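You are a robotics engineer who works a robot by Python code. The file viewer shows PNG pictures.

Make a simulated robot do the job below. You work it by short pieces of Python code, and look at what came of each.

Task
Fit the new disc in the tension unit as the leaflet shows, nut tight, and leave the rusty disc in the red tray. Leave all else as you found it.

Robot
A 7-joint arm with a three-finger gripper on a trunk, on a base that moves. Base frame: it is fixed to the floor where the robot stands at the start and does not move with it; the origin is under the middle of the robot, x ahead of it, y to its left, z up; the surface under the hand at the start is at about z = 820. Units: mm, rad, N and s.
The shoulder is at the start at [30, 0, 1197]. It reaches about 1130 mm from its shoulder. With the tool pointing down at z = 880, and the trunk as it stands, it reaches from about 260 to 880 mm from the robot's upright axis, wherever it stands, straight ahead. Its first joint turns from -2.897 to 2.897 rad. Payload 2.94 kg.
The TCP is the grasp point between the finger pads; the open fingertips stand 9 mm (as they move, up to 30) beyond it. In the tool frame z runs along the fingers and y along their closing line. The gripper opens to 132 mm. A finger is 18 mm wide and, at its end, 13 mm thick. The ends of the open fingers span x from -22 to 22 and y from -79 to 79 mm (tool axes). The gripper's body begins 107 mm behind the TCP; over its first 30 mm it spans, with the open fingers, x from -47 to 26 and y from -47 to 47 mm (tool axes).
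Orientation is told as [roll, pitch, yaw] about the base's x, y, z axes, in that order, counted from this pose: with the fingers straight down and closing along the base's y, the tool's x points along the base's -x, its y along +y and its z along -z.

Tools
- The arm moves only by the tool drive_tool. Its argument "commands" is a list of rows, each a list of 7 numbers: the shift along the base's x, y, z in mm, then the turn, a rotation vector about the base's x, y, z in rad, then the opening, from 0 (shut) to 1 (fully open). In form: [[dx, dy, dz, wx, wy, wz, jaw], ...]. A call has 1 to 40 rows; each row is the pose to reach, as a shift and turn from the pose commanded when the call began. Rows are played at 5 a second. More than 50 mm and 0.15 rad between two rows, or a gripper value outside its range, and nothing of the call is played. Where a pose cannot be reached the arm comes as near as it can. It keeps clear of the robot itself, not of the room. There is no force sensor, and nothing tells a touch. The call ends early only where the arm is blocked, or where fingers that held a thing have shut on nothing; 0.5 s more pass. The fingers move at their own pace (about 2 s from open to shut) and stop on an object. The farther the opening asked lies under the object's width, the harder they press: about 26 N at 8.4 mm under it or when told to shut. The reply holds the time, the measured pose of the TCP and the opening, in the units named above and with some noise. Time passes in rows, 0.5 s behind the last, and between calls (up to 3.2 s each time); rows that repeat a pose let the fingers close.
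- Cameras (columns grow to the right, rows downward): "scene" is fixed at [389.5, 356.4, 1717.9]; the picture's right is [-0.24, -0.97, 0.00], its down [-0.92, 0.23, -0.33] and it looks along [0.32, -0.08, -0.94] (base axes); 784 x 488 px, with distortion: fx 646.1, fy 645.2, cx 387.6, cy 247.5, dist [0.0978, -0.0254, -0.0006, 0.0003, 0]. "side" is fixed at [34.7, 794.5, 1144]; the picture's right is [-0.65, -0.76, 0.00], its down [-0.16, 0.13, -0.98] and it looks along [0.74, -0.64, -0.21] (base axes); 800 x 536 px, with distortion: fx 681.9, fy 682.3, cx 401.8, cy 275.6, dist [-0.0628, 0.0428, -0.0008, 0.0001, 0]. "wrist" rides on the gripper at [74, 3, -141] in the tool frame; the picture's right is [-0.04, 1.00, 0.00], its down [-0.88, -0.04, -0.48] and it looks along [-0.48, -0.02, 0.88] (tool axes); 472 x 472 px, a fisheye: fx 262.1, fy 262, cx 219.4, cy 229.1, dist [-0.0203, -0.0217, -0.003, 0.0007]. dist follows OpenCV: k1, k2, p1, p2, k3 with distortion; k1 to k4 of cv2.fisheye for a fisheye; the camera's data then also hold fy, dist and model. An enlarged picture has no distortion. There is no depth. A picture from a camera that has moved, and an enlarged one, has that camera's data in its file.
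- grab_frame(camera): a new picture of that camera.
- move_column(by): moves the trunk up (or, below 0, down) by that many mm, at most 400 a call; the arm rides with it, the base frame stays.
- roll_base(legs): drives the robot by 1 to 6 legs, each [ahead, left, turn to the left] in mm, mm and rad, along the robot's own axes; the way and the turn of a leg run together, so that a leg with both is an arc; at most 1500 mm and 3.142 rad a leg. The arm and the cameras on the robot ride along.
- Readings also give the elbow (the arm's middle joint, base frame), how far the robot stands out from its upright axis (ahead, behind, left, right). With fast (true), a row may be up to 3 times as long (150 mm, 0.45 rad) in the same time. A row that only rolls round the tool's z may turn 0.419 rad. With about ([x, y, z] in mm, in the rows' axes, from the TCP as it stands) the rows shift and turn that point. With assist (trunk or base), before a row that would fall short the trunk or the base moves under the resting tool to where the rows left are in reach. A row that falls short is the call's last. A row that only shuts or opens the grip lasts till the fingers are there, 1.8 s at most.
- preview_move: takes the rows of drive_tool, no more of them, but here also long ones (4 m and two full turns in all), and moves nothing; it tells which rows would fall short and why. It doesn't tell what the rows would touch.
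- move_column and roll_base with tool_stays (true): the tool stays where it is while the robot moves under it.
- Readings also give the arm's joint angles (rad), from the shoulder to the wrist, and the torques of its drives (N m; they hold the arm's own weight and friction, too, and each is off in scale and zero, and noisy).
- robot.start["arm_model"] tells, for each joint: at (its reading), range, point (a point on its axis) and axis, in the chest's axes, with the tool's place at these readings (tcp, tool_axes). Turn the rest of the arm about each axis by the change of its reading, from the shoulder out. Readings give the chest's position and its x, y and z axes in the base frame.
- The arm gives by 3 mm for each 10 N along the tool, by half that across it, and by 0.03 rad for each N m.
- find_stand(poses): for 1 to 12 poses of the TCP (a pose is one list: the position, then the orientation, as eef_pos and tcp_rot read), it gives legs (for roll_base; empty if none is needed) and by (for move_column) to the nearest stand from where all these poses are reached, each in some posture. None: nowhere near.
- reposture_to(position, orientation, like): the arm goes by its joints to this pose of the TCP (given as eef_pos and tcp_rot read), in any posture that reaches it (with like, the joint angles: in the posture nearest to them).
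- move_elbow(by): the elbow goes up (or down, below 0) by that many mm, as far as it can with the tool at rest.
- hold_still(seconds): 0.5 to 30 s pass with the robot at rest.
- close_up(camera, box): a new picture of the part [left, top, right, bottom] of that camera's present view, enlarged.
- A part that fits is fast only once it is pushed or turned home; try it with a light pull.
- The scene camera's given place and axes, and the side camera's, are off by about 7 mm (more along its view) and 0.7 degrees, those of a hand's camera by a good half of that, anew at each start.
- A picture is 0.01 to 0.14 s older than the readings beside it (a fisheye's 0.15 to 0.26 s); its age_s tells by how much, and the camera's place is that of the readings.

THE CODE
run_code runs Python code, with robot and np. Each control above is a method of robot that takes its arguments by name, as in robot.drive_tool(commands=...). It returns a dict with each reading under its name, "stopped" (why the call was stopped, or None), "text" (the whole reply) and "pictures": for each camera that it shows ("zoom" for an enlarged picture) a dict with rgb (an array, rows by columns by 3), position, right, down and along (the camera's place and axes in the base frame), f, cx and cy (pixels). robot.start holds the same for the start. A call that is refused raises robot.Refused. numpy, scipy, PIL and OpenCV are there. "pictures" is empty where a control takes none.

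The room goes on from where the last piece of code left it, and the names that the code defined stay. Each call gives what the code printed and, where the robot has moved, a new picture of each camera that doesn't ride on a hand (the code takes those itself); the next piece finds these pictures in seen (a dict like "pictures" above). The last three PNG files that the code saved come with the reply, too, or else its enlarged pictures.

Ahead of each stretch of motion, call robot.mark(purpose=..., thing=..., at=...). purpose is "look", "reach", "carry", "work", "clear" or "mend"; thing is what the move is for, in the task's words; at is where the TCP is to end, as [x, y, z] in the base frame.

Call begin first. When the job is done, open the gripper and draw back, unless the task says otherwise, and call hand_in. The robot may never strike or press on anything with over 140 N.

Request:
begin()

```text
The code runs in /workdir/runs/start0.
time: 0.0
eef_pos: [492.3, 69.4, 1055.1]
tcp_rot: [-0.001, 0.001, 0.0]
gripper_width: 132.3
joint angles: [-0.147, 0.04, 0.449, 1.897, 0.0, 0.754, 0.147]
joint torques: [-1.26, -23.93, -16.19, -6.52, 0.08, -0.09, -0.1]
elbow: [178.9, 23.5, 1596.2]
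trunk travel left (down, up): [-261.0, 279.0]
robot x, y, heading: [-1.7, -1.0, 0.0]
stands out: [551.0, 270.0, 276.0, 270.0]
chest position: [3.8, 0.4, 1195.7]
chest axes: [[1.0, 0.0, -0.0037], [0.0, 1.0, -0.0014], [0.0037, 0.0014, 1.0]]
at 0 s; pictures: scene, side
```

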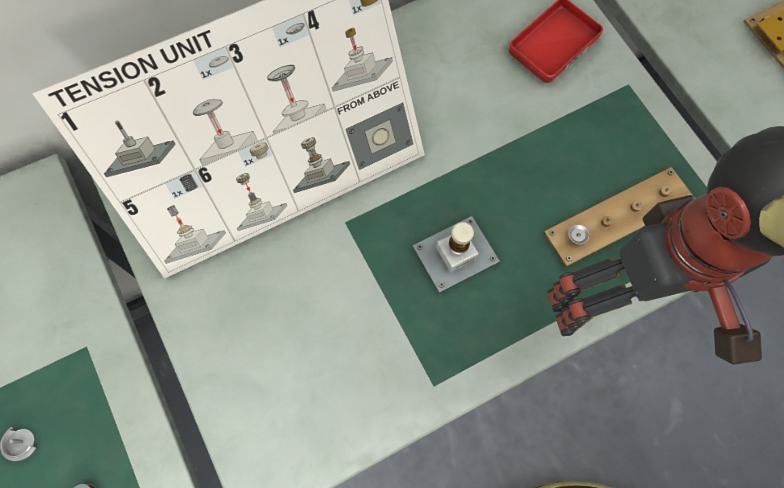

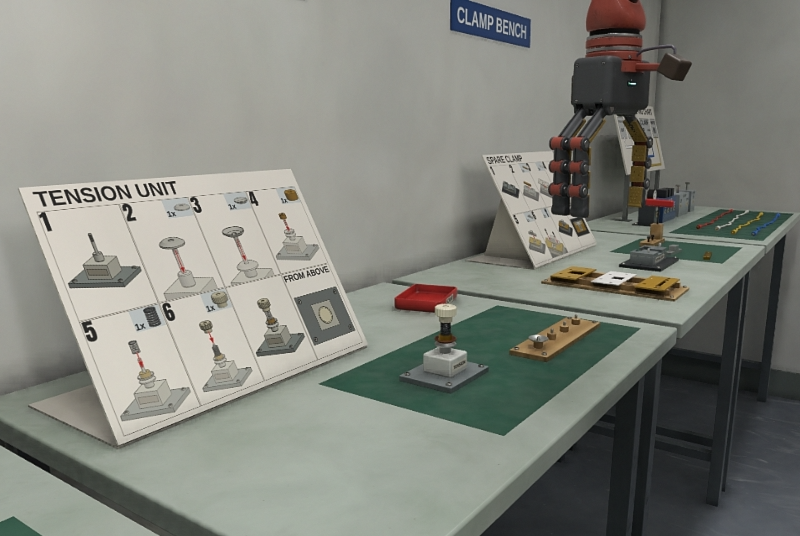

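```python
from PIL import Image
import os
print(robot.start.keys())
print(robot.start["arm_model"])
def save(p,name):
    Image.fromarray(np.asarray(p['rgb']).astype(np.uint8)).save(name)
def zoom(cam,box,name):
    r=robot.close_up(camera=cam,box=box)
    p=r['pictures']['zoom']; save(p,name); return p
z=zoom('side',[10,160,380,450],'a.png'); print({k:v for k,v in z.items() if k!='rgb'}, z['rgb'].shape)
zoom('side',[395,290,505,400],'b.png')
zoom('side',[500,290,610,380],'c.png')
```

```text
dict_keys(['stopped', 'text', 'time', 'eef_pos', 'tcp_rot', 'gripper_width', 'joint angles', 'joint torques', 'elbow', 'trunk travel left (down, up)', 'robot x, y, heading', 'stands out', 'chest position', 'chest axes', 'pictures', 'arm_model'])
{'at': [-0.14661, 0.03997, 0.44785, 1.8977, 0.0, 0.75328, 0.14661], 'range': [[-2.86234, 2.86234], [-1.46608, 2.05949], [-0.45379, 1.65806], [0.03491, 2.56563], [-2.86234, 2.86234], [-2.00713, 2.00713], [-3.00197, 3.00197]], 'point': [[26.3, -1.4, -176.8], [25.6, -1.7, 1.2], [33.6, -0.7, 224.6], [173.0, 19.8, 403.2], [292.8, 37.5, 336.1], [484.1, 65.9, 132.6], [484.5, 66.1, 62.6]], 'axis': [[0.0037, 0.0014, -1.0], [-0.1461, 0.9893, 0.0008], [-0.1461, 0.9893, 0.0008], [-0.1461, 0.9893, 0.0008], [0.6814, 0.1013, -0.7249], [-0.1462, 0.9893, 0.0008], [0.0064, 0.0018, -1.0]], 'slides': [False, False, False, False, False, False, False], 'tcp': [485.8, 66.4, -135.4], 'tool_axes': [[-1.0, -0.0001, -0.0064], [-0.0001, 1.0, 0.0018], [0.0064, 0.0018, -1.0]]}
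{'position': array([  34.7,  794.5, 1144. ]), 'right': array([-0.6542, -0.7563,  0.    ]), 'down': array([-0.1559,  0.1349, -0.9785]), 'along': array([ 0.7401, -0.6402, -0.2062]), 'f': 1241.4, 'cx': 766.4, 'cy': 213.6, 'age_s': 0.132} (538, 800, 3)
at 0 s; pictures: a.png, b.png, c.png
```

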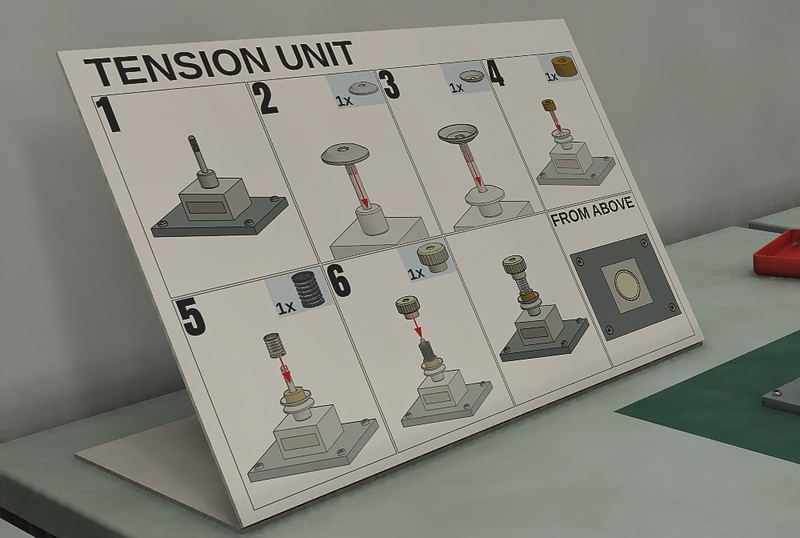

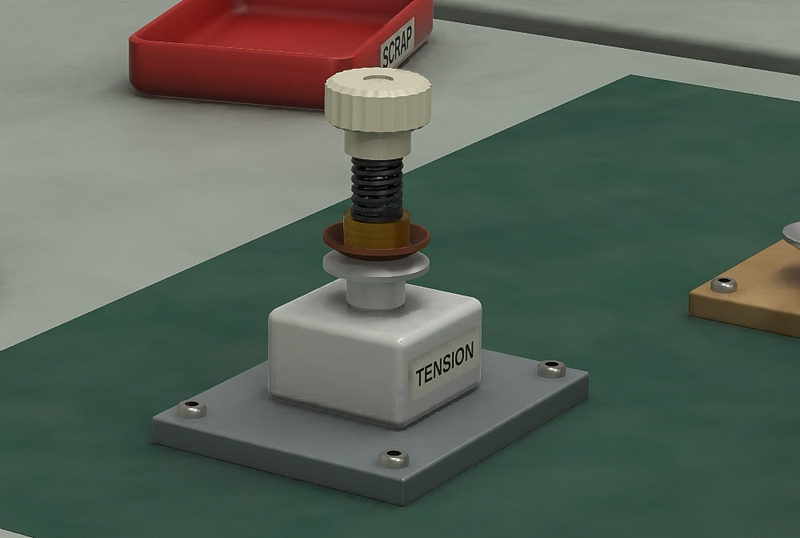

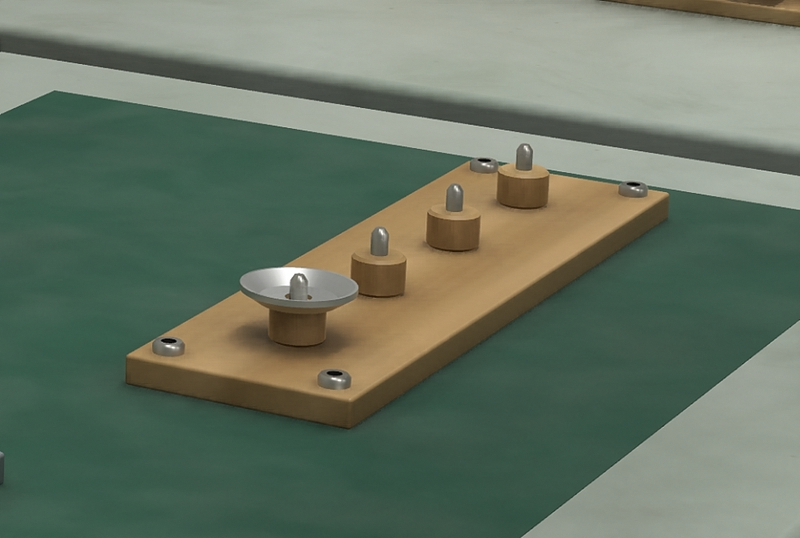

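```python
zoom('side',[120,180,290,310],'a.png')
zoom('side',[80,290,320,430],'b.png')
zoom('scene',[130,0,420,260],'c.png')
```

```text
at 0 s; pictures: a.png, b.png, c.png
```

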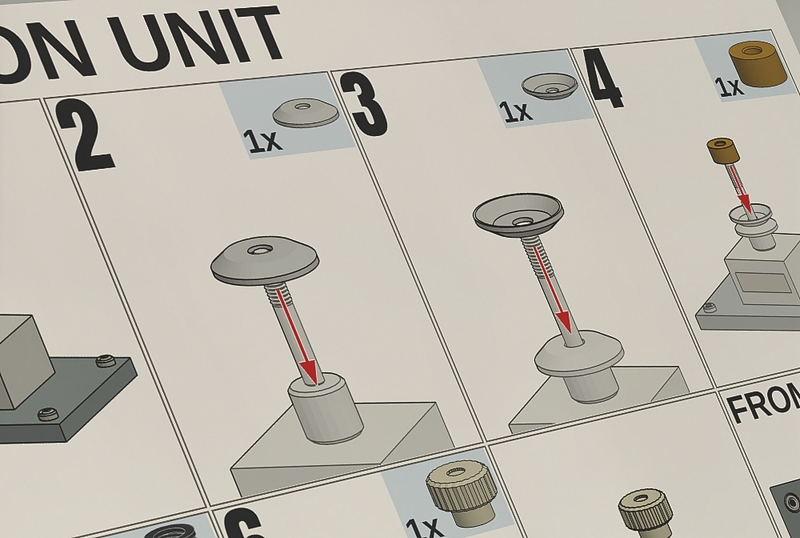

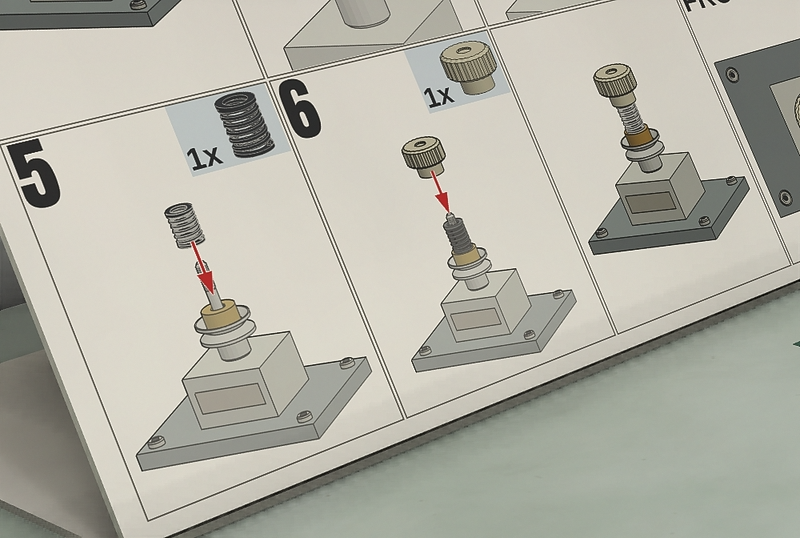

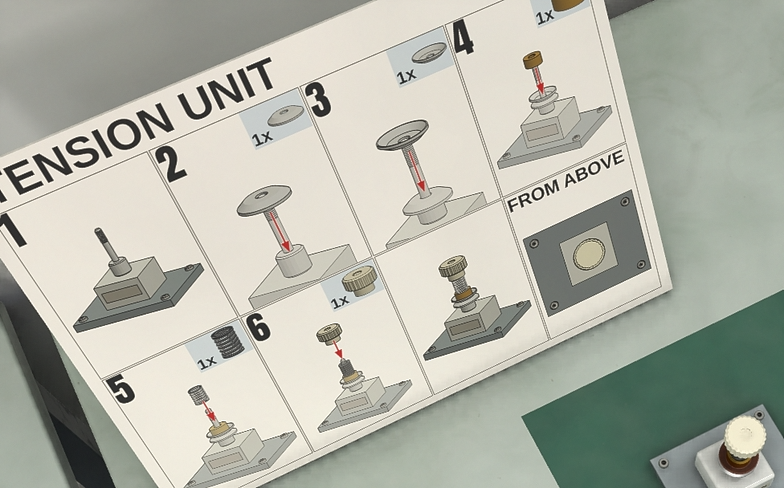

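```python
zs1=zoom('scene',[405,205,510,300],'a.png')
zs2=zoom('scene',[535,160,700,275],'b.png')
r=robot.grab_frame(camera='wrist'); w0=r['pictures']['wrist']; save(w0,'c.png'); print({k:v for k,v in w0.items() if k!='rgb'})
print({k:v for k,v in zs1.items() if k!='rgb'})
print({k:v for k,v in robot.start['pictures']['scene'].items() if k!='rgb'})
```

```text
{'position': array([ 419.3,   72.7, 1196.7]), 'right': array([ 4.330e-02,  9.991e-01, -7.000e-04]), 'down': array([ 0.8783, -0.0377,  0.4765]), 'along': array([ 0.476 , -0.0211, -0.8792]), 'f': 262.1, 'cx': 219.4, 'cy': 229.1, 'fy': 262.0, 'dist': array([-0.0203, -0.0217, -0.003 ,  0.0007]), 'model': 'fisheye', 'age_s': 0.245}
{'position': array([ 389.5,  356.4, 1717.9]), 'right': array([-0.2388, -0.9711,  0.    ]), 'down': array([-0.9167,  0.2254, -0.3299]), 'along': array([ 0.3204, -0.0788, -0.944 ]), 'f': 3318.4, 'cx': 34.0, 'cy': 218.5, 'age_s': 0.113}
{'position': array([ 389.5,  356.4, 1717.9]), 'right': array([-0.2388, -0.9711,  0.    ]), 'down': array([-0.9167,  0.2254, -0.3299]), 'along': array([ 0.3204, -0.0788, -0.944 ]), 'f': 646.1, 'cx': 387.6, 'cy': 247.5, 'fy': 645.2, 'dist': array([ 0.0978, -0.0254, -0.0006,  0.0003,  0.    ]), 'model': 'radial', 'age_s': 0.113}
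at 0 s; pictures: a.png, b.png, c.png
```

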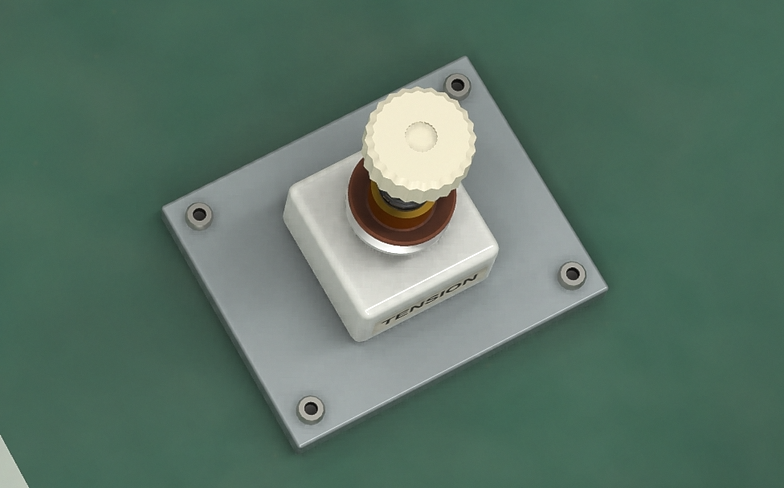

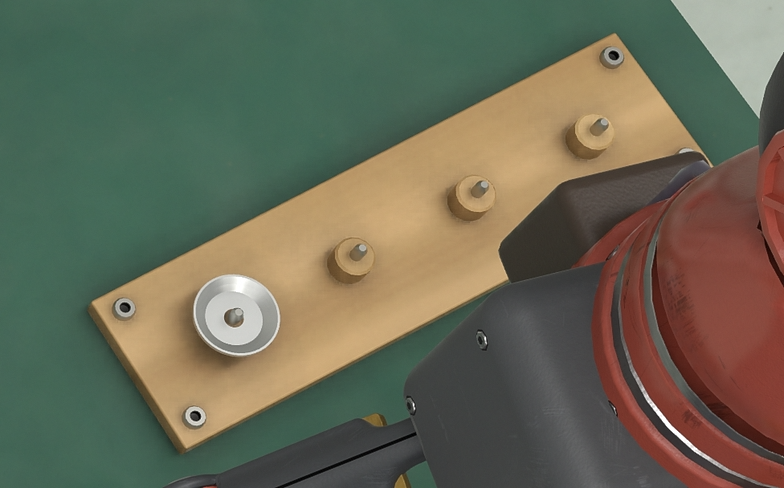

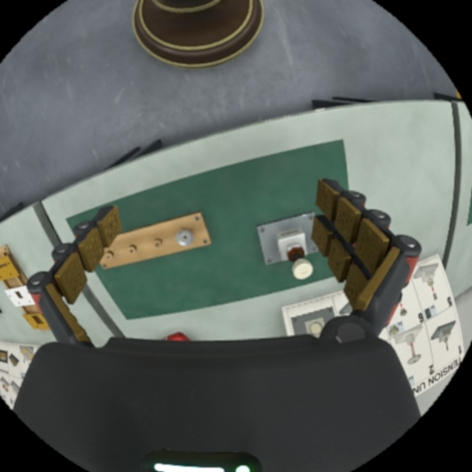

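```python
import cv2
from scipy.spatial.transform import Rotation as Rot
from scipy.optimize import least_squares
def camR(p): return np.array([p['right'],p['down'],p['along']],float)
def ray(p,uv):
    uv=np.array(uv,float).reshape(-1,1,2)
    K=np.array([[p['f'],0,p['cx']],[0,p.get('fy',p['f']),p['cy']],[0,0,1]],float)
    m=p.get('model')
    if m=='fisheye': n=cv2.fisheye.undistortPoints(uv,K,np.array(p['dist'],float))
    elif m=='radial': n=cv2.undistortPoints(uv,K,np.array(p['dist'],float))
    else: n=cv2.undistortPoints(uv,K,None)
    n=n.reshape(2)
    d=camR(p).T@np.array([n[0],n[1],1.]); return np.array(p['position'],float),d/np.linalg.norm(d)
def proj(p,X):
    X=np.array(X,float).reshape(-1,3)
    c=(X-np.array(p['position']))@camR(p).T
    K=np.array([[p['f'],0,p['cx']],[0,p.get('fy',p['f']),p['cy']],[0,0,1]],float)
    m=p.get('model'); z=np.zeros(3)
    if m=='fisheye': u,_=cv2.fisheye.projectPoints(c.reshape(-1,1,3),z,z,K,np.array(p['dist'],float))
    else: u,_=cv2.projectPoints(c,z,z,K,np.array(p['dist'],float) if m=='radial' else None)
    return u.reshape(-1,2).squeeze()
def onz(p,uv,z):
    o,d=ray(p,uv); return o+d*(z-o[2])/d[2]
def tri(obs):
    A=np.zeros((3,3));b=np.zeros(3);rs=[ray(p,uv) for p,uv in obs]
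    for o,d in rs:
        M=np.eye(3)-np.outer(d,d);A+=M;b+=M@o
    X=np.linalg.solve(A,b)
    return X,[round(float(np.linalg.norm(np.cross(X-o,d))),1) for o,d in rs]
np.set_printoptions(precision=2,suppress=True,linewidth=160)
zd1=zoom('side',[395,290,505,400],'a.png')
zd2=zoom('side',[500,290,610,380],'b.png')
zw0=zoom('wrist',[80,190,330,300],'c.png')
for n,a,b in [('nut top',(421,135),(378,77)),('s1',(199,214),(192,404)),('s2',(311,408),(394,454)),('s3',(572,273),(551,364))]:
    print(n,tri([(zs1,a),(zd1,b)]))
for n,a,b in [('p0',(237,313),(299,274)),('p1',(362,249),(380,228)),('p2',(483,185),(455,185)),('p3',(603,123),(525,144)),('s1',(124,307),(168,341)),('s2',(195,415),(335,373)),('s3',(613,55),(485,160))]:
    print(n,tri([(zs2,a),(zd2,b)]))
print(zd1['f'],zd2['f'],zw0['f'])
```

```text
nut top (array([655.73, 185.67, 920.92]), [3.5, 3.5])
s1 (array([676.8 , 234.33, 834.  ]), [3.9, 3.9])
s2 (array([614.6 , 218.94, 833.67]), [3.7, 3.7])
s3 (array([634.81, 137.47, 834.04]), [3.8, 3.8])
p0 (array([636.41,  11.8 , 848.8 ]), [3.9, 3.9])
p1 (array([648.34, -37.06, 848.65]), [3.8, 3.8])
p2 (array([660.47, -85.56, 848.66]), [4.1, 4.1])
p3 (array([ 672.2 , -133.92,  849.06]), [4.2, 4.2])
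s1 (array([651.92,  42.79, 834.18]), [4.0, 4.0])
s2 (array([609.1 ,  32.02, 834.22]), [4.0, 4.0])
s3 (array([ 700.46, -155.48,  834.72]), [4.5, 4.5])
3320.6 4038.4 437.5
at 0 s; pictures: a.png, b.png, c.png
```

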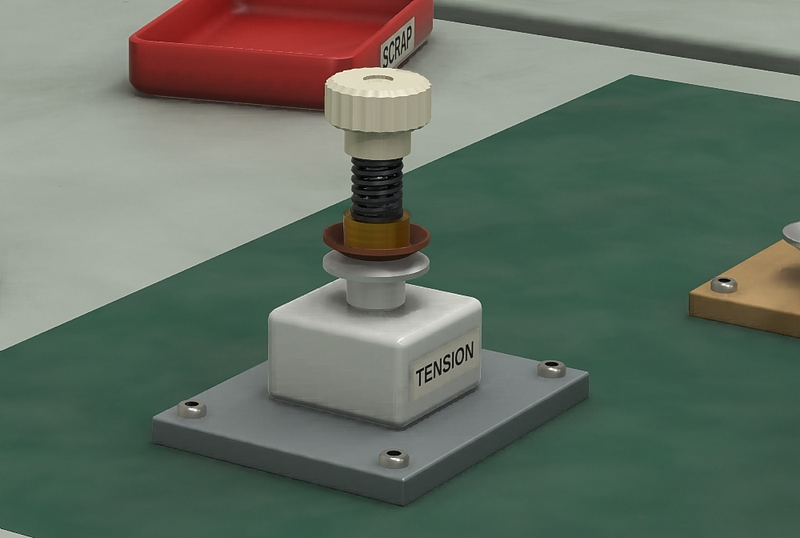

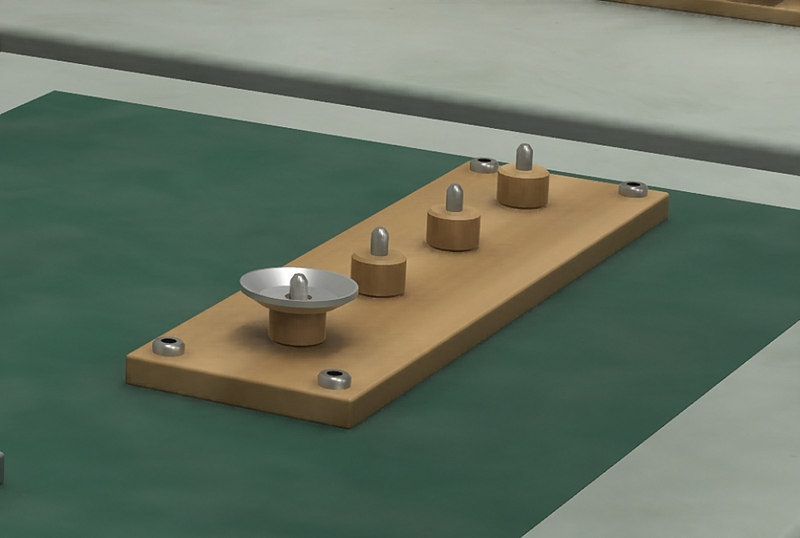

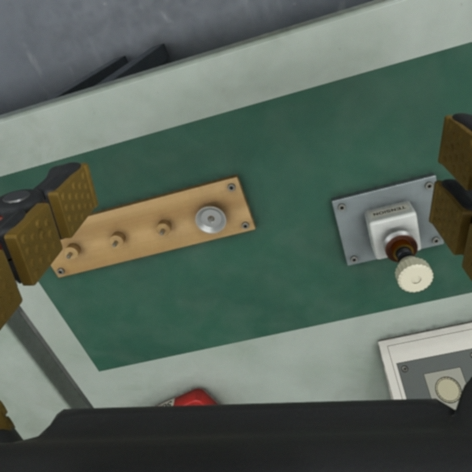

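```python
S0=robot.start['pictures']['scene'];D0=robot.start['pictures']['side']
print('leaf br',tri([(S0,(425,155)),(D0,(368,346))]))
print('leaf bl',tri([(S0,(165,278)),(D0,(119,445))]))
print('leaf tl',tri([(S0,(33,93)),(D0,(20,188))]))
print('tray',onz(S0,(555,40),835))
zg1=zoom('side',[520,90,690,230],'a.png')
zg2=zoom('scene',[535,240,660,345],'b.png')
zg3=zoom('wrist',[20,140,440,380],'c.png')
```

```text
leaf br (array([821.59, 187.3 , 826.22]), [4.2, 4.2])
leaf bl (array([719.72, 596.01, 828.72]), [4.2, 4.2])
leaf tl (array([ 865.92,  631.76, 1088.69]), [4.6, 4.6])
tray [967.44 -61.83 835.  ]
at 0 s; pictures: a.png, b.png, c.png
```

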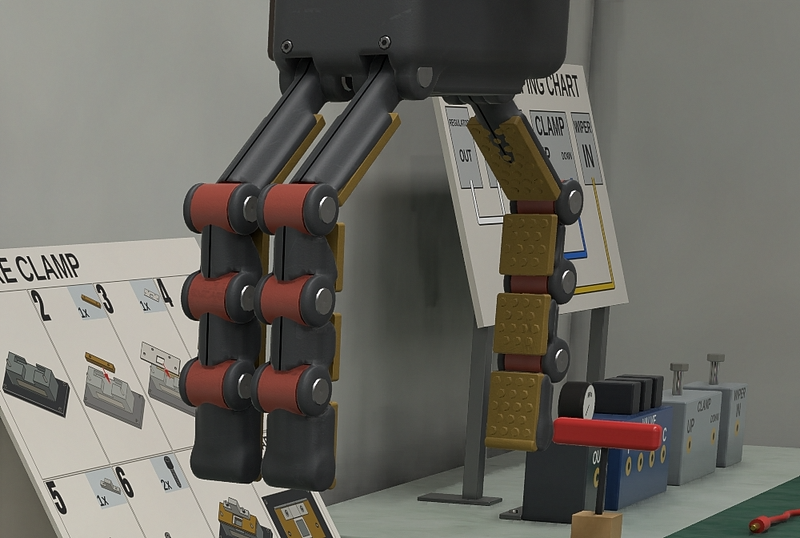

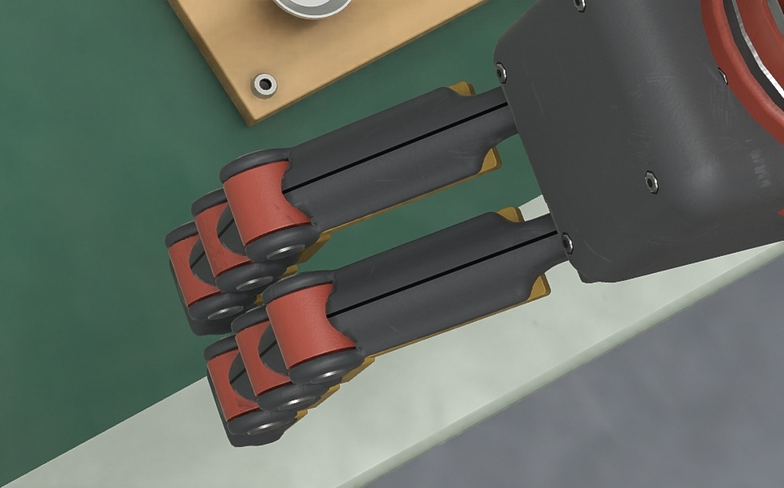

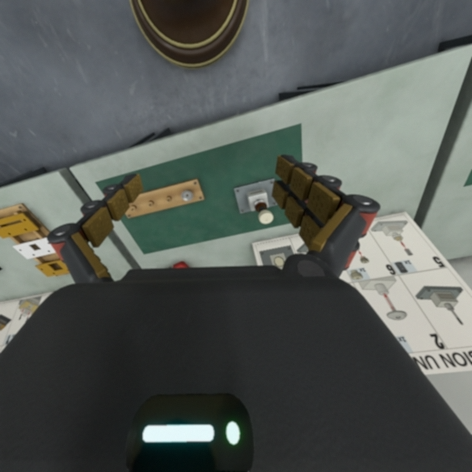

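```python
for i in range(4):
    r=robot.grab_frame(camera='wrist'); print({k:v for k,v in r.items() if k not in('pictures',)}, r['pictures']['wrist']['position'],r['pictures']['wrist']['along']*1000)
print(robot.preview_move(commands=[[163,116,-80,0,0,-2.5,0.4],[163,116,-115,0,0,-2.5,0.4],[163,116,-115,0,0,0,0.4],[163,116,-115,0,0,3.1,0.4]])['text'])
print(robot.preview_move(commands=[[460,-125,-100,0,0,-0.77,0.4],[460,-125,-190,0,0,-0.77,0.4]])['text'])
print(robot.find_stand(poses=[[955,-58,865,0,0,-0.77],[656,186,940,0,0,-0.77],[636,12,870,0,0,-0.77]])['text'])
zt1=zoom('scene',[495,0,615,90],'a.png')
zt2=zoom('side',[385,275,470,320],'b.png')
```

```text
{'stopped': None, 'text': 'taken', 'taken': ''} [ 419.3   72.7 1196.7] [ 476.   -21.1 -879.2]
{'stopped': None, 'text': 'taken', 'taken': ''} [ 419.3   72.7 1196.7] [ 476.   -21.1 -879.2]
{'stopped': None, 'text': 'taken', 'taken': ''} [ 419.3   72.7 1196.7] [ 476.   -21.1 -879.2]
{'stopped': None, 'text': 'taken', 'taken': ''} [ 419.3   72.7 1196.7] [ 476.   -21.1 -879.2]
every row is in reach
would fall short: row 1, 2 (row 1: the arm is stretched; short by 62.0 mm and 0.087 rad; no clear posture reaches the last pose from here; it does with the base 200.0 mm ahead and 0.0 to the left; it does with the tool turned by [0.0, -0.524, 0.0] rad about the base axes; with assist the robot looks for a place from which the rows are in reach)
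legs: [[225.0, 0.0, 0.0]]
by: 0.0
at 0 s; pictures: scene, side, a.png, b.png
```

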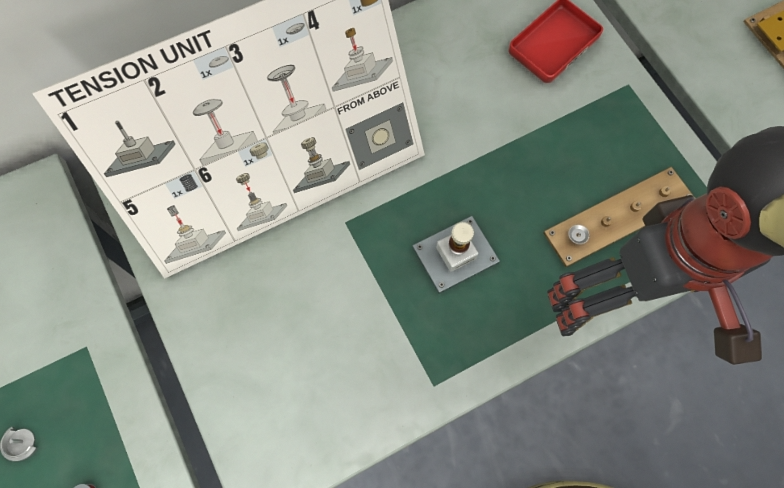

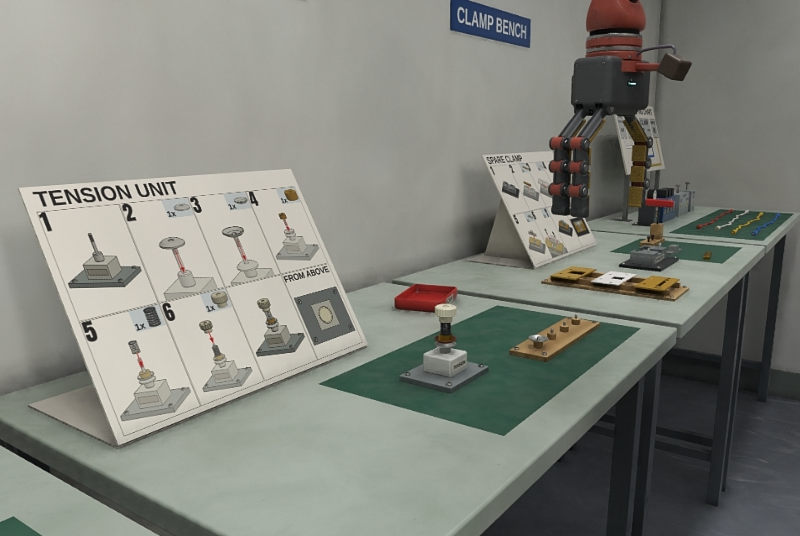

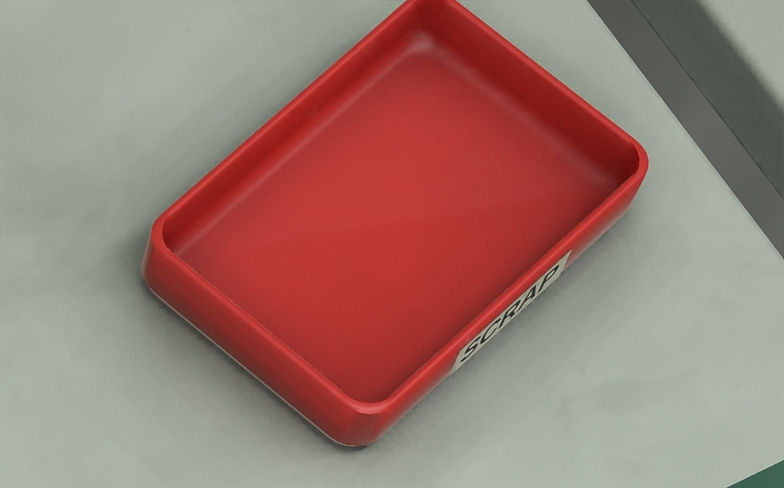

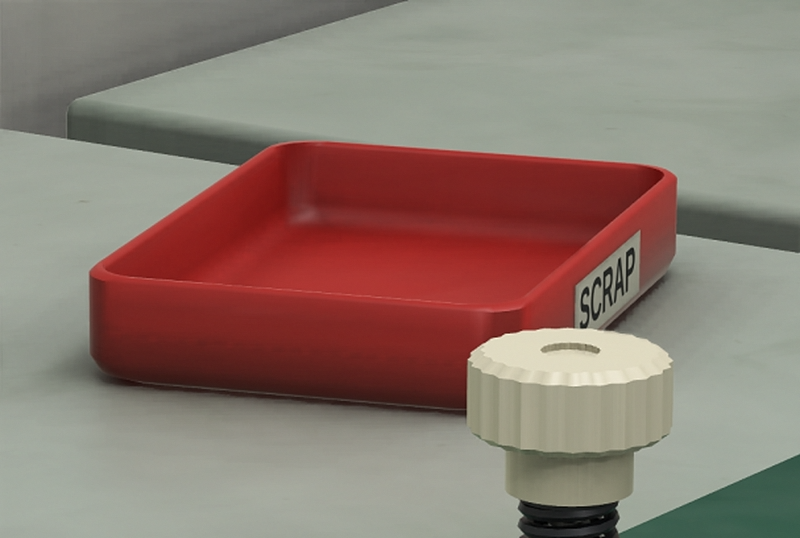

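```python
Cp=np.array([492.3,69.4,1055.1]); CR=Rot.identity(); Cyaw=0.0; Ctilt=np.zeros(3); Cj=132.0
LOG=[]
def mkR(yaw,tilt): return Rot.from_rotvec(tilt)*Rot.from_rotvec([0,0,yaw])
def play(poses,show=True,**kw):
    """poses: list of [x,y,z,yaw,jaw_mm,(tx,ty)] absolute"""
    global Cp,CR,Cyaw,Cj,Ctilt,last
    rows=[]
    for p in poses:
        t=np.array([p[5],p[6],0.]) if len(p)>5 else Ctilt
        R=mkR(p[3],t)
        rows.append([float(v) for v in list(np.array(p[:3])-Cp)+list((R*CR.inv()).as_rotvec())+[min(1,max(0,p[4]/132.))]])
    r=robot.drive_tool(commands=rows,**kw)
    p=poses[-1]; Cp=np.array(p[:3],float); Cyaw=float(p[3]); Cj=float(p[4]); Ctilt=t; CR=R; last=r
    LOG.append((Cp.copy(),Cyaw,Cj,{k:v for k,v in r.items() if k not in('pictures','text')}))
    if show or r['stopped']:
        print('t',r['time'],'cmd',Cp,round(Cyaw,3),Cj,'| pos',r['eef_pos'],'rot',r['tcp_rot'],'w',r['gripper_width'],'stopped',r['stopped'])
        print('   q',r['joint angles'],'tau',r['joint torques'],'trunk',r['trunk travel left (down, up)'])
        if r['stopped']: print(r['text'])
    return r
def cur(): return np.array(list(Cp)+[Cyaw,Cj,Ctilt[0],Ctilt[1]])
def path(wps,v=35.,w=0.135,blend=25.,nmin=2):
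    """smooth path through waypoints (corners rounded), eased; v mm/row, w rad/row at peak"""
    P=[cur()]
    for q in wps:
        q=list(q); q=q+list(P[-1][len(q):]); P.append(np.array(q,float))
    pts=[P[0]]
    for i in range(1,len(P)-1):
        a,b,c=P[i-1],P[i],P[i+1]
        la=max(np.linalg.norm((b-a)[:3]),1e-6);lc=max(np.linalg.norm((c-b)[:3]),1e-6)
        s=b+(a-b)*min(0.5,blend/la); e=b+(c-b)*min(0.5,blend/lc)
        for t in np.linspace(0,1,20): pts.append((1-t)**2*s+2*t*(1-t)*b+t*t*e)
    pts.append(P[-1]); pts=np.array(pts); d=np.diff(pts,axis=0)
    cost=np.maximum(np.linalg.norm(d[:,:3],axis=1)/v,np.linalg.norm(d[:,[3,5,6]],axis=1)/w)+1e-9
    s=np.r_[0,np.cumsum(cost)];L=s[-1]
    n=max(nmin,int(np.ceil(L)))
    while True:
        k=np.arange(n); vel=np.minimum(1,np.minimum((k+1)/2.5,(n-k-0.3)/3.))
        if vel.sum()>=L: break
        n+=1
    ss=np.cumsum(vel)/vel.sum()*L
    return [np.array([np.interp(x,s,pts[:,j]) for j in range(7)]) for x in ss]
def go(wps,**kw): return play(path(wps,**kw))
SH={}
def shot(tag):
    r=robot.grab_frame(camera='wrist'); SH[tag]=dict(w=r['pictures']['wrist'],cmd=cur(),read=(last['eef_pos'],last['tcp_rot'],last['gripper_width'])); return SH[tag]['w']
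def zat(cam,X,half,name=None,hv=None):
    base={'scene':S0,'side':D0}.get(cam) or robot.grab_frame(camera='wrist')['pictures']['wrist']
    u=proj(base,X); H,W=base['rgb'].shape[:2]; hv=hv or half*H/W
    box=[int(max(0,round(u[0]-half))),int(max(0,round(u[1]-hv))),int(min(W,round(u[0]+half))),int(min(H,round(u[1]+hv)))]
    p=robot.close_up(camera=cam,box=box)['pictures']['zoom']
    if name: save(p,name)
    return p
SH['start']=dict(w=w0,cmd=cur())
wa0=zat('wrist',[656,186,850],45,'wa0.png'); wb0=zat('wrist',[650,-40,835],60,'wb0.png')
robot.mark(purpose='reach',thing='nut',at=[656,186,940])
r=go([[640,165,1005,-0.77,46]])
print(r['pictures'].keys())
w1=shot('1'); save(w1,'c.png')
```

```text
t 3.0 cmd [ 640.  165. 1005.] -0.77 46.0 | pos [640.8, 163.7, 1007.0] rot [0.0, 0.0, -0.767] w 46.1 stopped None
   q [-0.26, 0.442, 0.38, 1.468, 0.0, 0.846, 1.028] tau [-1.6, -40.32, -20.71, -6.4, 0.01, -0.1, -0.01] trunk [-261.0, 279.0]
dict_keys([])
at 3 s; pictures: scene, side, wa0.png, wb0.png, c.png
```

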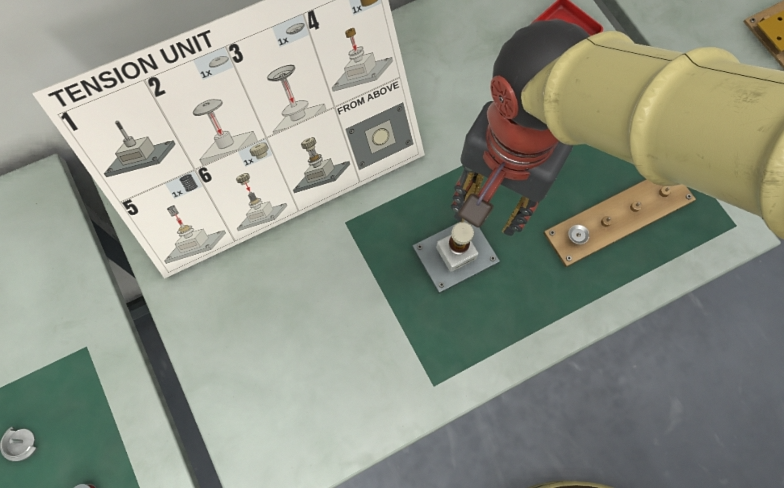

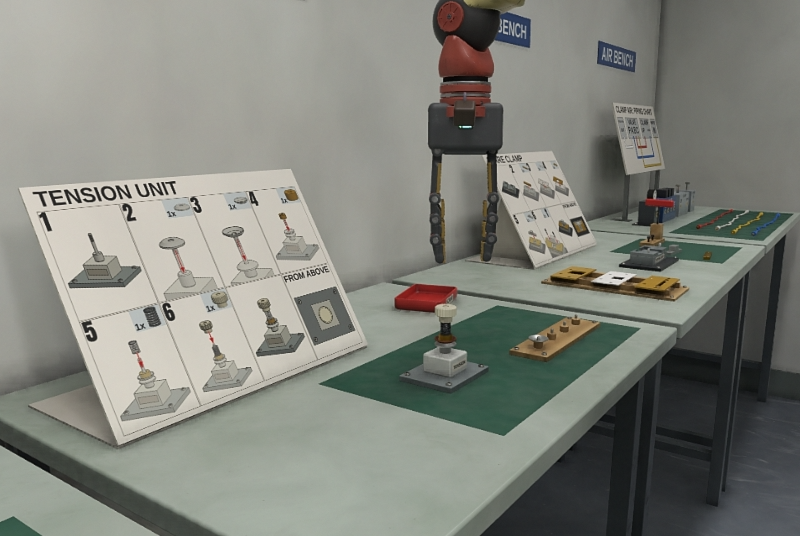

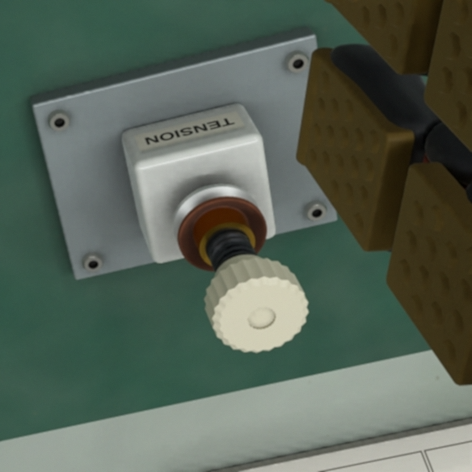

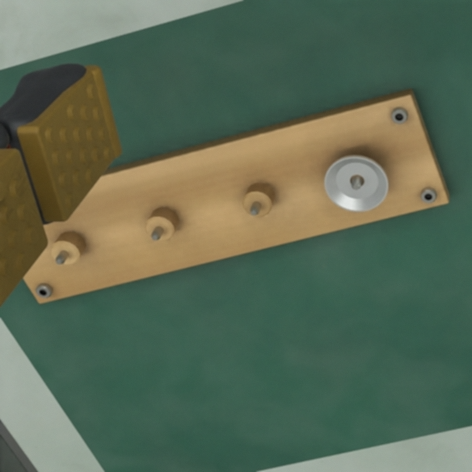

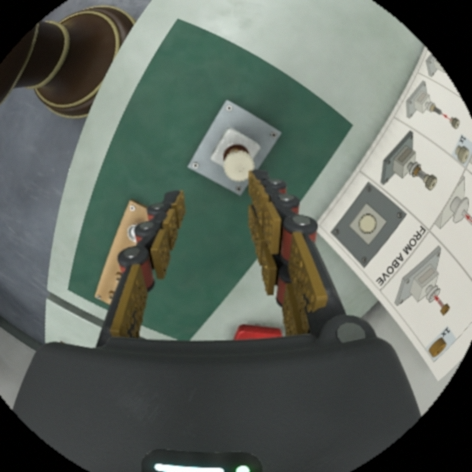

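```python
print(last['text'])
wa1=zat('wrist',[656,186,840],56,'a.png')
zf1=zat('side',[640,165,995],66,'b.png')
zsf1=zat('scene',[640,165,975],65,'c.png')
print({k:v for k,v in wa1.items() if k!='rgb'})
print(proj(zf1,[last['eef_pos'],np.array(last['eef_pos'])-[0,0,30]]),zf1['f'])
```

```text
time: 3.0
eef_pos: [640.8, 163.7, 1007.0]
tcp_rot: [0.0, 0.0, -0.767]
gripper_width: 46.1
joint angles: [-0.26, 0.442, 0.38, 1.468, 0.0, 0.846, 1.028]
joint torques: [-1.6, -40.32, -20.71, -6.4, 0.01, -0.1, -0.01]
elbow: [310.1, 71.9, 1519.3]
joints allow a turn about the tool's z of: [1.92, -4.014]
trunk travel left (down, up): [-261.0, 279.0]
robot x, y, heading: [-1.7, -1.0, 0.0]
stands out: [701.0, 270.0, 278.0, 270.0]
chest position: [6.5, 2.9, 1195.8]
chest axes: [[1.0, 0.0, -0.0052], [0.0, 1.0, -0.0021], [0.0052, 0.0021, 1.0]]
{'position': array([ 590.2,  217.8, 1148.5]), 'right': array([ 0.73,  0.69, -0.  ]), 'down': array([ 0.61, -0.64,  0.48]), 'along': array([ 0.33, -0.35, -0.88]), 'f': 953.8, 'cx': 144.1, 'cy': 530.8, 'age_s': 0.243}
[[400.07 213.76]
 [397.44 351.32]] 4110.9
at 3 s; pictures: a.png, b.png, c.png
```

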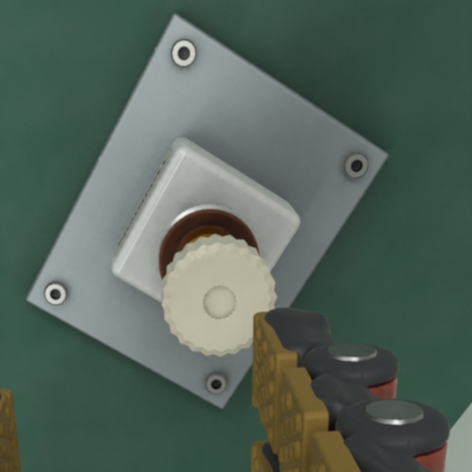

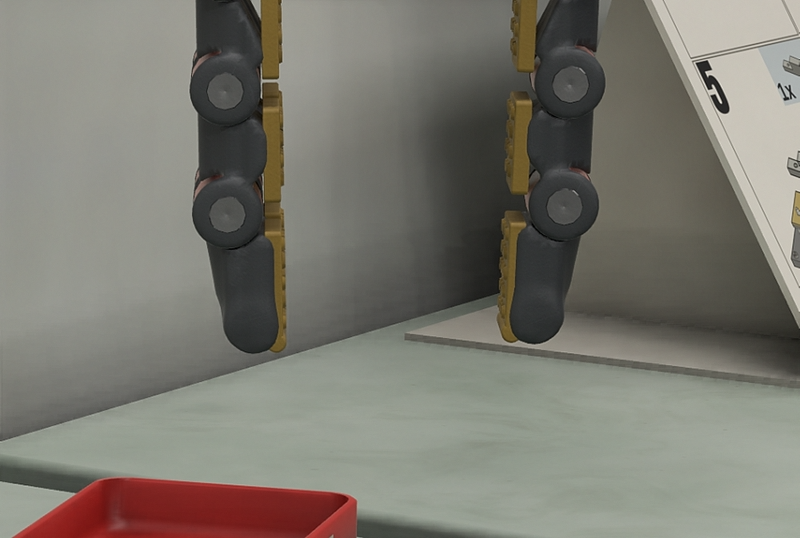

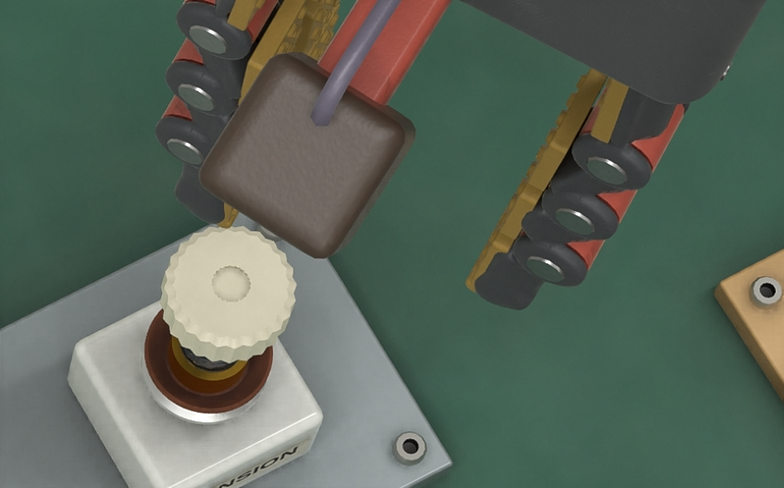

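```python
def dark(p,uv,rad=5):
    g=np.asarray(p['rgb']).astype(float).mean(2); u=np.array(uv,float)
    for _ in range(3):
        x0,y0=int(round(u[0])),int(round(u[1]))
        ys,xs=np.mgrid[y0-rad:y0+rad+1,x0-rad:x0+rad+1]; G=g[ys,xs]; m=((xs-u[0])**2+(ys-u[1])**2)<=rad*rad
        th=G[m].min()+0.45*(np.percentile(G[m],80)-G[m].min()); w=np.clip(th-G,0,None)*m
        u=np.array([(w*xs).sum(),(w*ys).sum()])/w.sum()
    return u
OBS=[]  # (cam, posetag, pic, name, uv, sigma)
def add(cam,tag,p,d,ref=False,s=1.0):
    for n,uv in d.items(): OBS.append((cam,tag,p,n,dark(p,uv) if ref else np.array(uv,float),s))
add('scene',None,zs1,dict(u1=(199,214),u2=(311,408),u3=(572,273),u4=(458,85)),True,.7)
add('scene',None,zs1,dict(nut=(421,135)))
add('side',None,zd1,dict(u1=(192,404),u2=(394,454),u3=(551,364)),True,.7)
add('side',None,zd1,dict(nut=(378,77)))
add('scene',None,zs2,dict(b1=(124,307),b2=(195,415),b3=(613,55)),True,.7)
add('scene',None,zs2,dict(p0=(237,313),p1=(362,249),p2=(483,185),p3=(603,123)),s=1.5)
add('side',None,zd2,dict(b1=(168,341),b2=(335,373),b3=(485,160)),True,.7)
add('side',None,zd2,dict(p0=(299,274),p1=(380,228),p2=(455,185),p3=(525,144)))
add('wrist','start',wa0,dict(u3=(59,122),u2=(298,63),u4=(93,264),u1=(317,212)),True,.7)
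add('wrist','start',wa0,dict(nut=(262,318)))
add('wrist','start',wb0,dict(b2=(400,117),b1=(429,196),b3=(43,292)),True,.7)
add('wrist','start',wb0,dict(p1=(254,212),p2=(155,236),p3=(58,262)),s=1.5)
add('wrist','1',wa1,dict(u2=(183,53),u1=(357,166),u3=(55,294),u4=(216,384)),True,.7)
add('wrist','1',wa1,dict(nut=(220,301),hA1=(352,352),hB1=(395,412)))
add('side',None,zf1,dict(hA1=(227,214),hB1=(225,91),hT1=(564,207),hU1=(570,84)))
add('scene',None,zsf1,dict(hA1=(184,148),hB1=(195,95),hT1=(544,267),hU1=(574,218)))
def bundle(verbose=True,sp=0.5,sr=0.0015):
    global CAL,PT,PE
    names=sorted({o[3] for o in OBS}); tags=sorted({o[1] for o in OBS if o[1]})
    X0=[tri([(o[2],o[4]) for o in OBS if o[3]==n])[0] for n in names]
    x0=np.r_[np.zeros(18+6*len(tags)),np.ravel(X0)]
    ci={'scene':0,'side':6,'wrist':12}; n0=18+6*len(tags)
    def res(x):
        out=[]
        for cam,tag,p,n,uv,s in OBS:
            X=x[n0+3*names.index(n):][:3]; c=camR(p)@(X-p['position'])
            if tag:
                e=x[18+6*tags.index(tag):][:6]; c0=np.array([0,-2.,159.])
                c=Rot.from_rotvec(e[3:]).apply(c-c0)+c0-e[:3]
            e=x[ci[cam]:][:6]; c=Rot.from_rotvec(e[3:]).apply(c-e[:3])
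            out+=list((np.array([p['cx'],p['cy']])+p['f']*c[:2]/c[2]-uv)/s)
        out+=list(x[0:6]/[4,4,7,.008,.008,.008])+list(x[6:12]/[4,4,7,.008,.008,.008])+list(x[12:18]/[2.5,2.5,4,.005,.005,.005])
        for i in range(len(tags)): out+=list(x[18+6*i:][:6]/[sp,sp,sp,sr,sr,sr])
        z=[x[n0+3*names.index(n)+2] for n in names if n[0] in 'ub' and len(n)==2]
        out+=list((np.array(z)-np.mean(z))/0.1)
        return np.array(out)
    so=least_squares(res,x0,x_scale='jac'); x=so.x; cov=np.linalg.inv(so.jac.T@so.jac); sd=np.sqrt(np.diag(cov))
    CAL={k:x[i:i+6] for k,i in ci.items()}; PT={n:x[n0+3*i:][:3] for i,n in enumerate(names)}; PE={t:x[18+6*i:][:6] for i,t in enumerate(tags)}
    if verbose:
        print('rms',np.sqrt(np.mean(so.fun[:2*len(OBS)]**2)),'max',np.abs(so.fun[:2*len(OBS)]).max())
        for k in CAL: print(k,CAL[k]*[1,1,1,1e3,1e3,1e3])
        for k in PE: print('pose',k,PE[k]*[1,1,1,1e3,1e3,1e3])
        for i,n in enumerate(names): print(n,PT[n],sd[n0+3*i:][:3])
def fix(p,cam):
    e=CAL[cam]; R=camR(p); q=dict(p); q['position']=np.array(p['position'])+R.T@e[:3]
    R2=Rot.from_rotvec(e[3:]).as_matrix()@R; q['right'],q['down'],q['along']=R2; return q
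bundle()
wf1=zat('wrist',np.array(last['eef_pos'])-[0,0,10],85,'a.png')
wb1=zat('wrist',[640,-20,835],50,'b.png')
zs3=zoom('scene',[535,160,700,275],'c.png')
```

```text
rms 0.5619899858461039 max 2.1064986915873924
scene [ 1.05  4.29  7.67  3.94 -4.57 -4.32]
side [ 1.66  0.27 -0.37  2.37  1.13 -3.75]
wrist [ 2.23  3.27 -0.06  2.17 -2.94 -0.73]
pose 1 [-0.02 -0.27  0.71 -1.08 -0.25 -0.54]
pose start [ 0.11  0.4  -0.71  1.09  0.11  0.48]
b1 [645.79  43.2  832.2 ] [1.11 1.07 3.02]
b2 [603.15  32.84 832.2 ] [1.12 1.07 3.02]
b3 [ 693.35 -153.52  832.21] [1.32 1.36 3.03]
hA1 [ 648.68  206.22 1007.93] [1.12 1.33 2.72]
hB1 [ 648.84  206.8  1033.79] [1.13 1.34 2.69]
hT1 [ 608.52  146.24 1007.71] [1.09 1.19 2.71]
hU1 [ 608.19  145.68 1033.79] [1.1  1.2  2.68]
nut [649.88 185.64 918.55] [1.11 1.28 2.85]
p0 [629.77  13.37 846.89] [1.18 1.18 3.01]
p1 [641.65 -35.24 846.59] [1.18 1.17 3.02]
p2 [653.35 -83.38 846.5 ] [1.24 1.26 3.03]
p3 [ 665.06 -131.66  846.73] [1.31 1.39 3.04]
u1 [671.61 233.6  832.19] [1.24 1.47 3.03]
u2 [609.48 218.4  832.22] [1.23 1.4  3.02]
u3 [629.34 137.31 832.2 ] [1.13 1.19 3.02]
u4 [691.06 152.15 832.21] [1.16 1.25 3.03]
at 3 s; pictures: a.png, b.png, c.png
```

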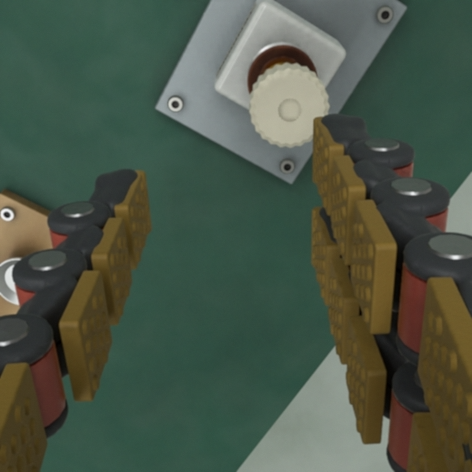

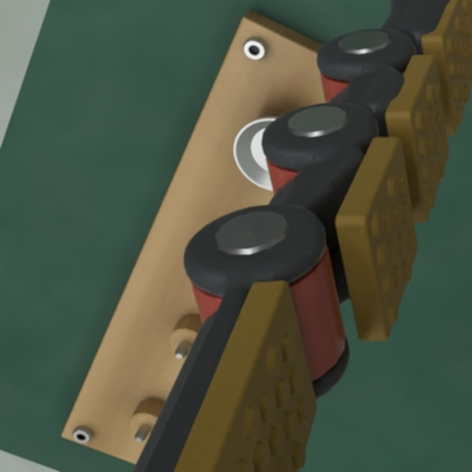

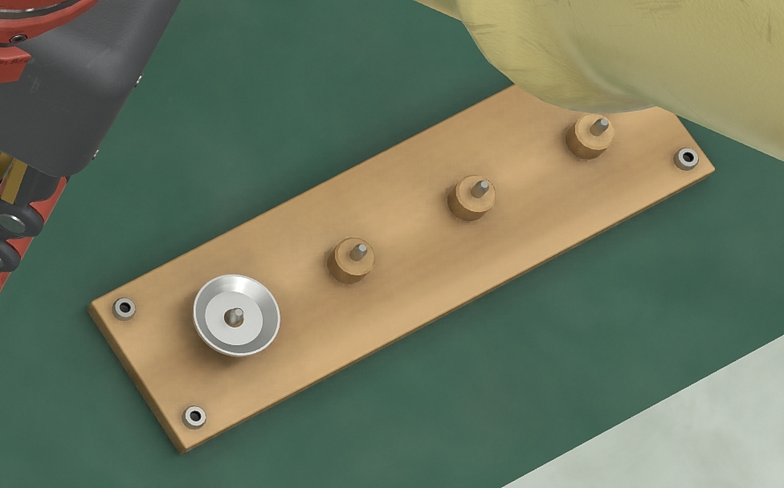

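```python
add('wrist','1',wb1,dict(b2=(254,49),b4=(81,436)),True,.7)
add('wrist','1',wb1,dict(hT1=(363,42),hU1=(317,121),p2=(180,354),p3=(141,437)),s=1.5)
add('scene',None,zs3,dict(b4=(688,157)),True,.7)
bundle(False); print(PT['nut'])
r=go([[650,185.5,960,-2.6,46]])
w2=shot('2')
wa2=zat('wrist',[650,185.5,860],80,'a.png')
zf2=zat('side',[650,185.5,945],66,'b.png')
zsf2=zat('scene',[650,185.5,945],65,'c.png')
print(last['chest position'])
```

```text
[649.56 185.67 917.38]
t 6.6 cmd [650.  185.5 960. ] -2.6 46.0 | pos [649.7, 183.2, 962.7] rot [0.001, -0.004, -2.602] w 46.1 stopped None
   q [-0.288, 0.52, 0.407, 1.414, -0.002, 0.799, 2.89] tau [-0.97, -41.68, -20.03, -7.02, -0.08, -0.21, -0.13] trunk [-261.0, 279.0]
[6.9, 3.2, 1195.8]
at 7 s; pictures: scene, side, a.png, b.png, c.png
```

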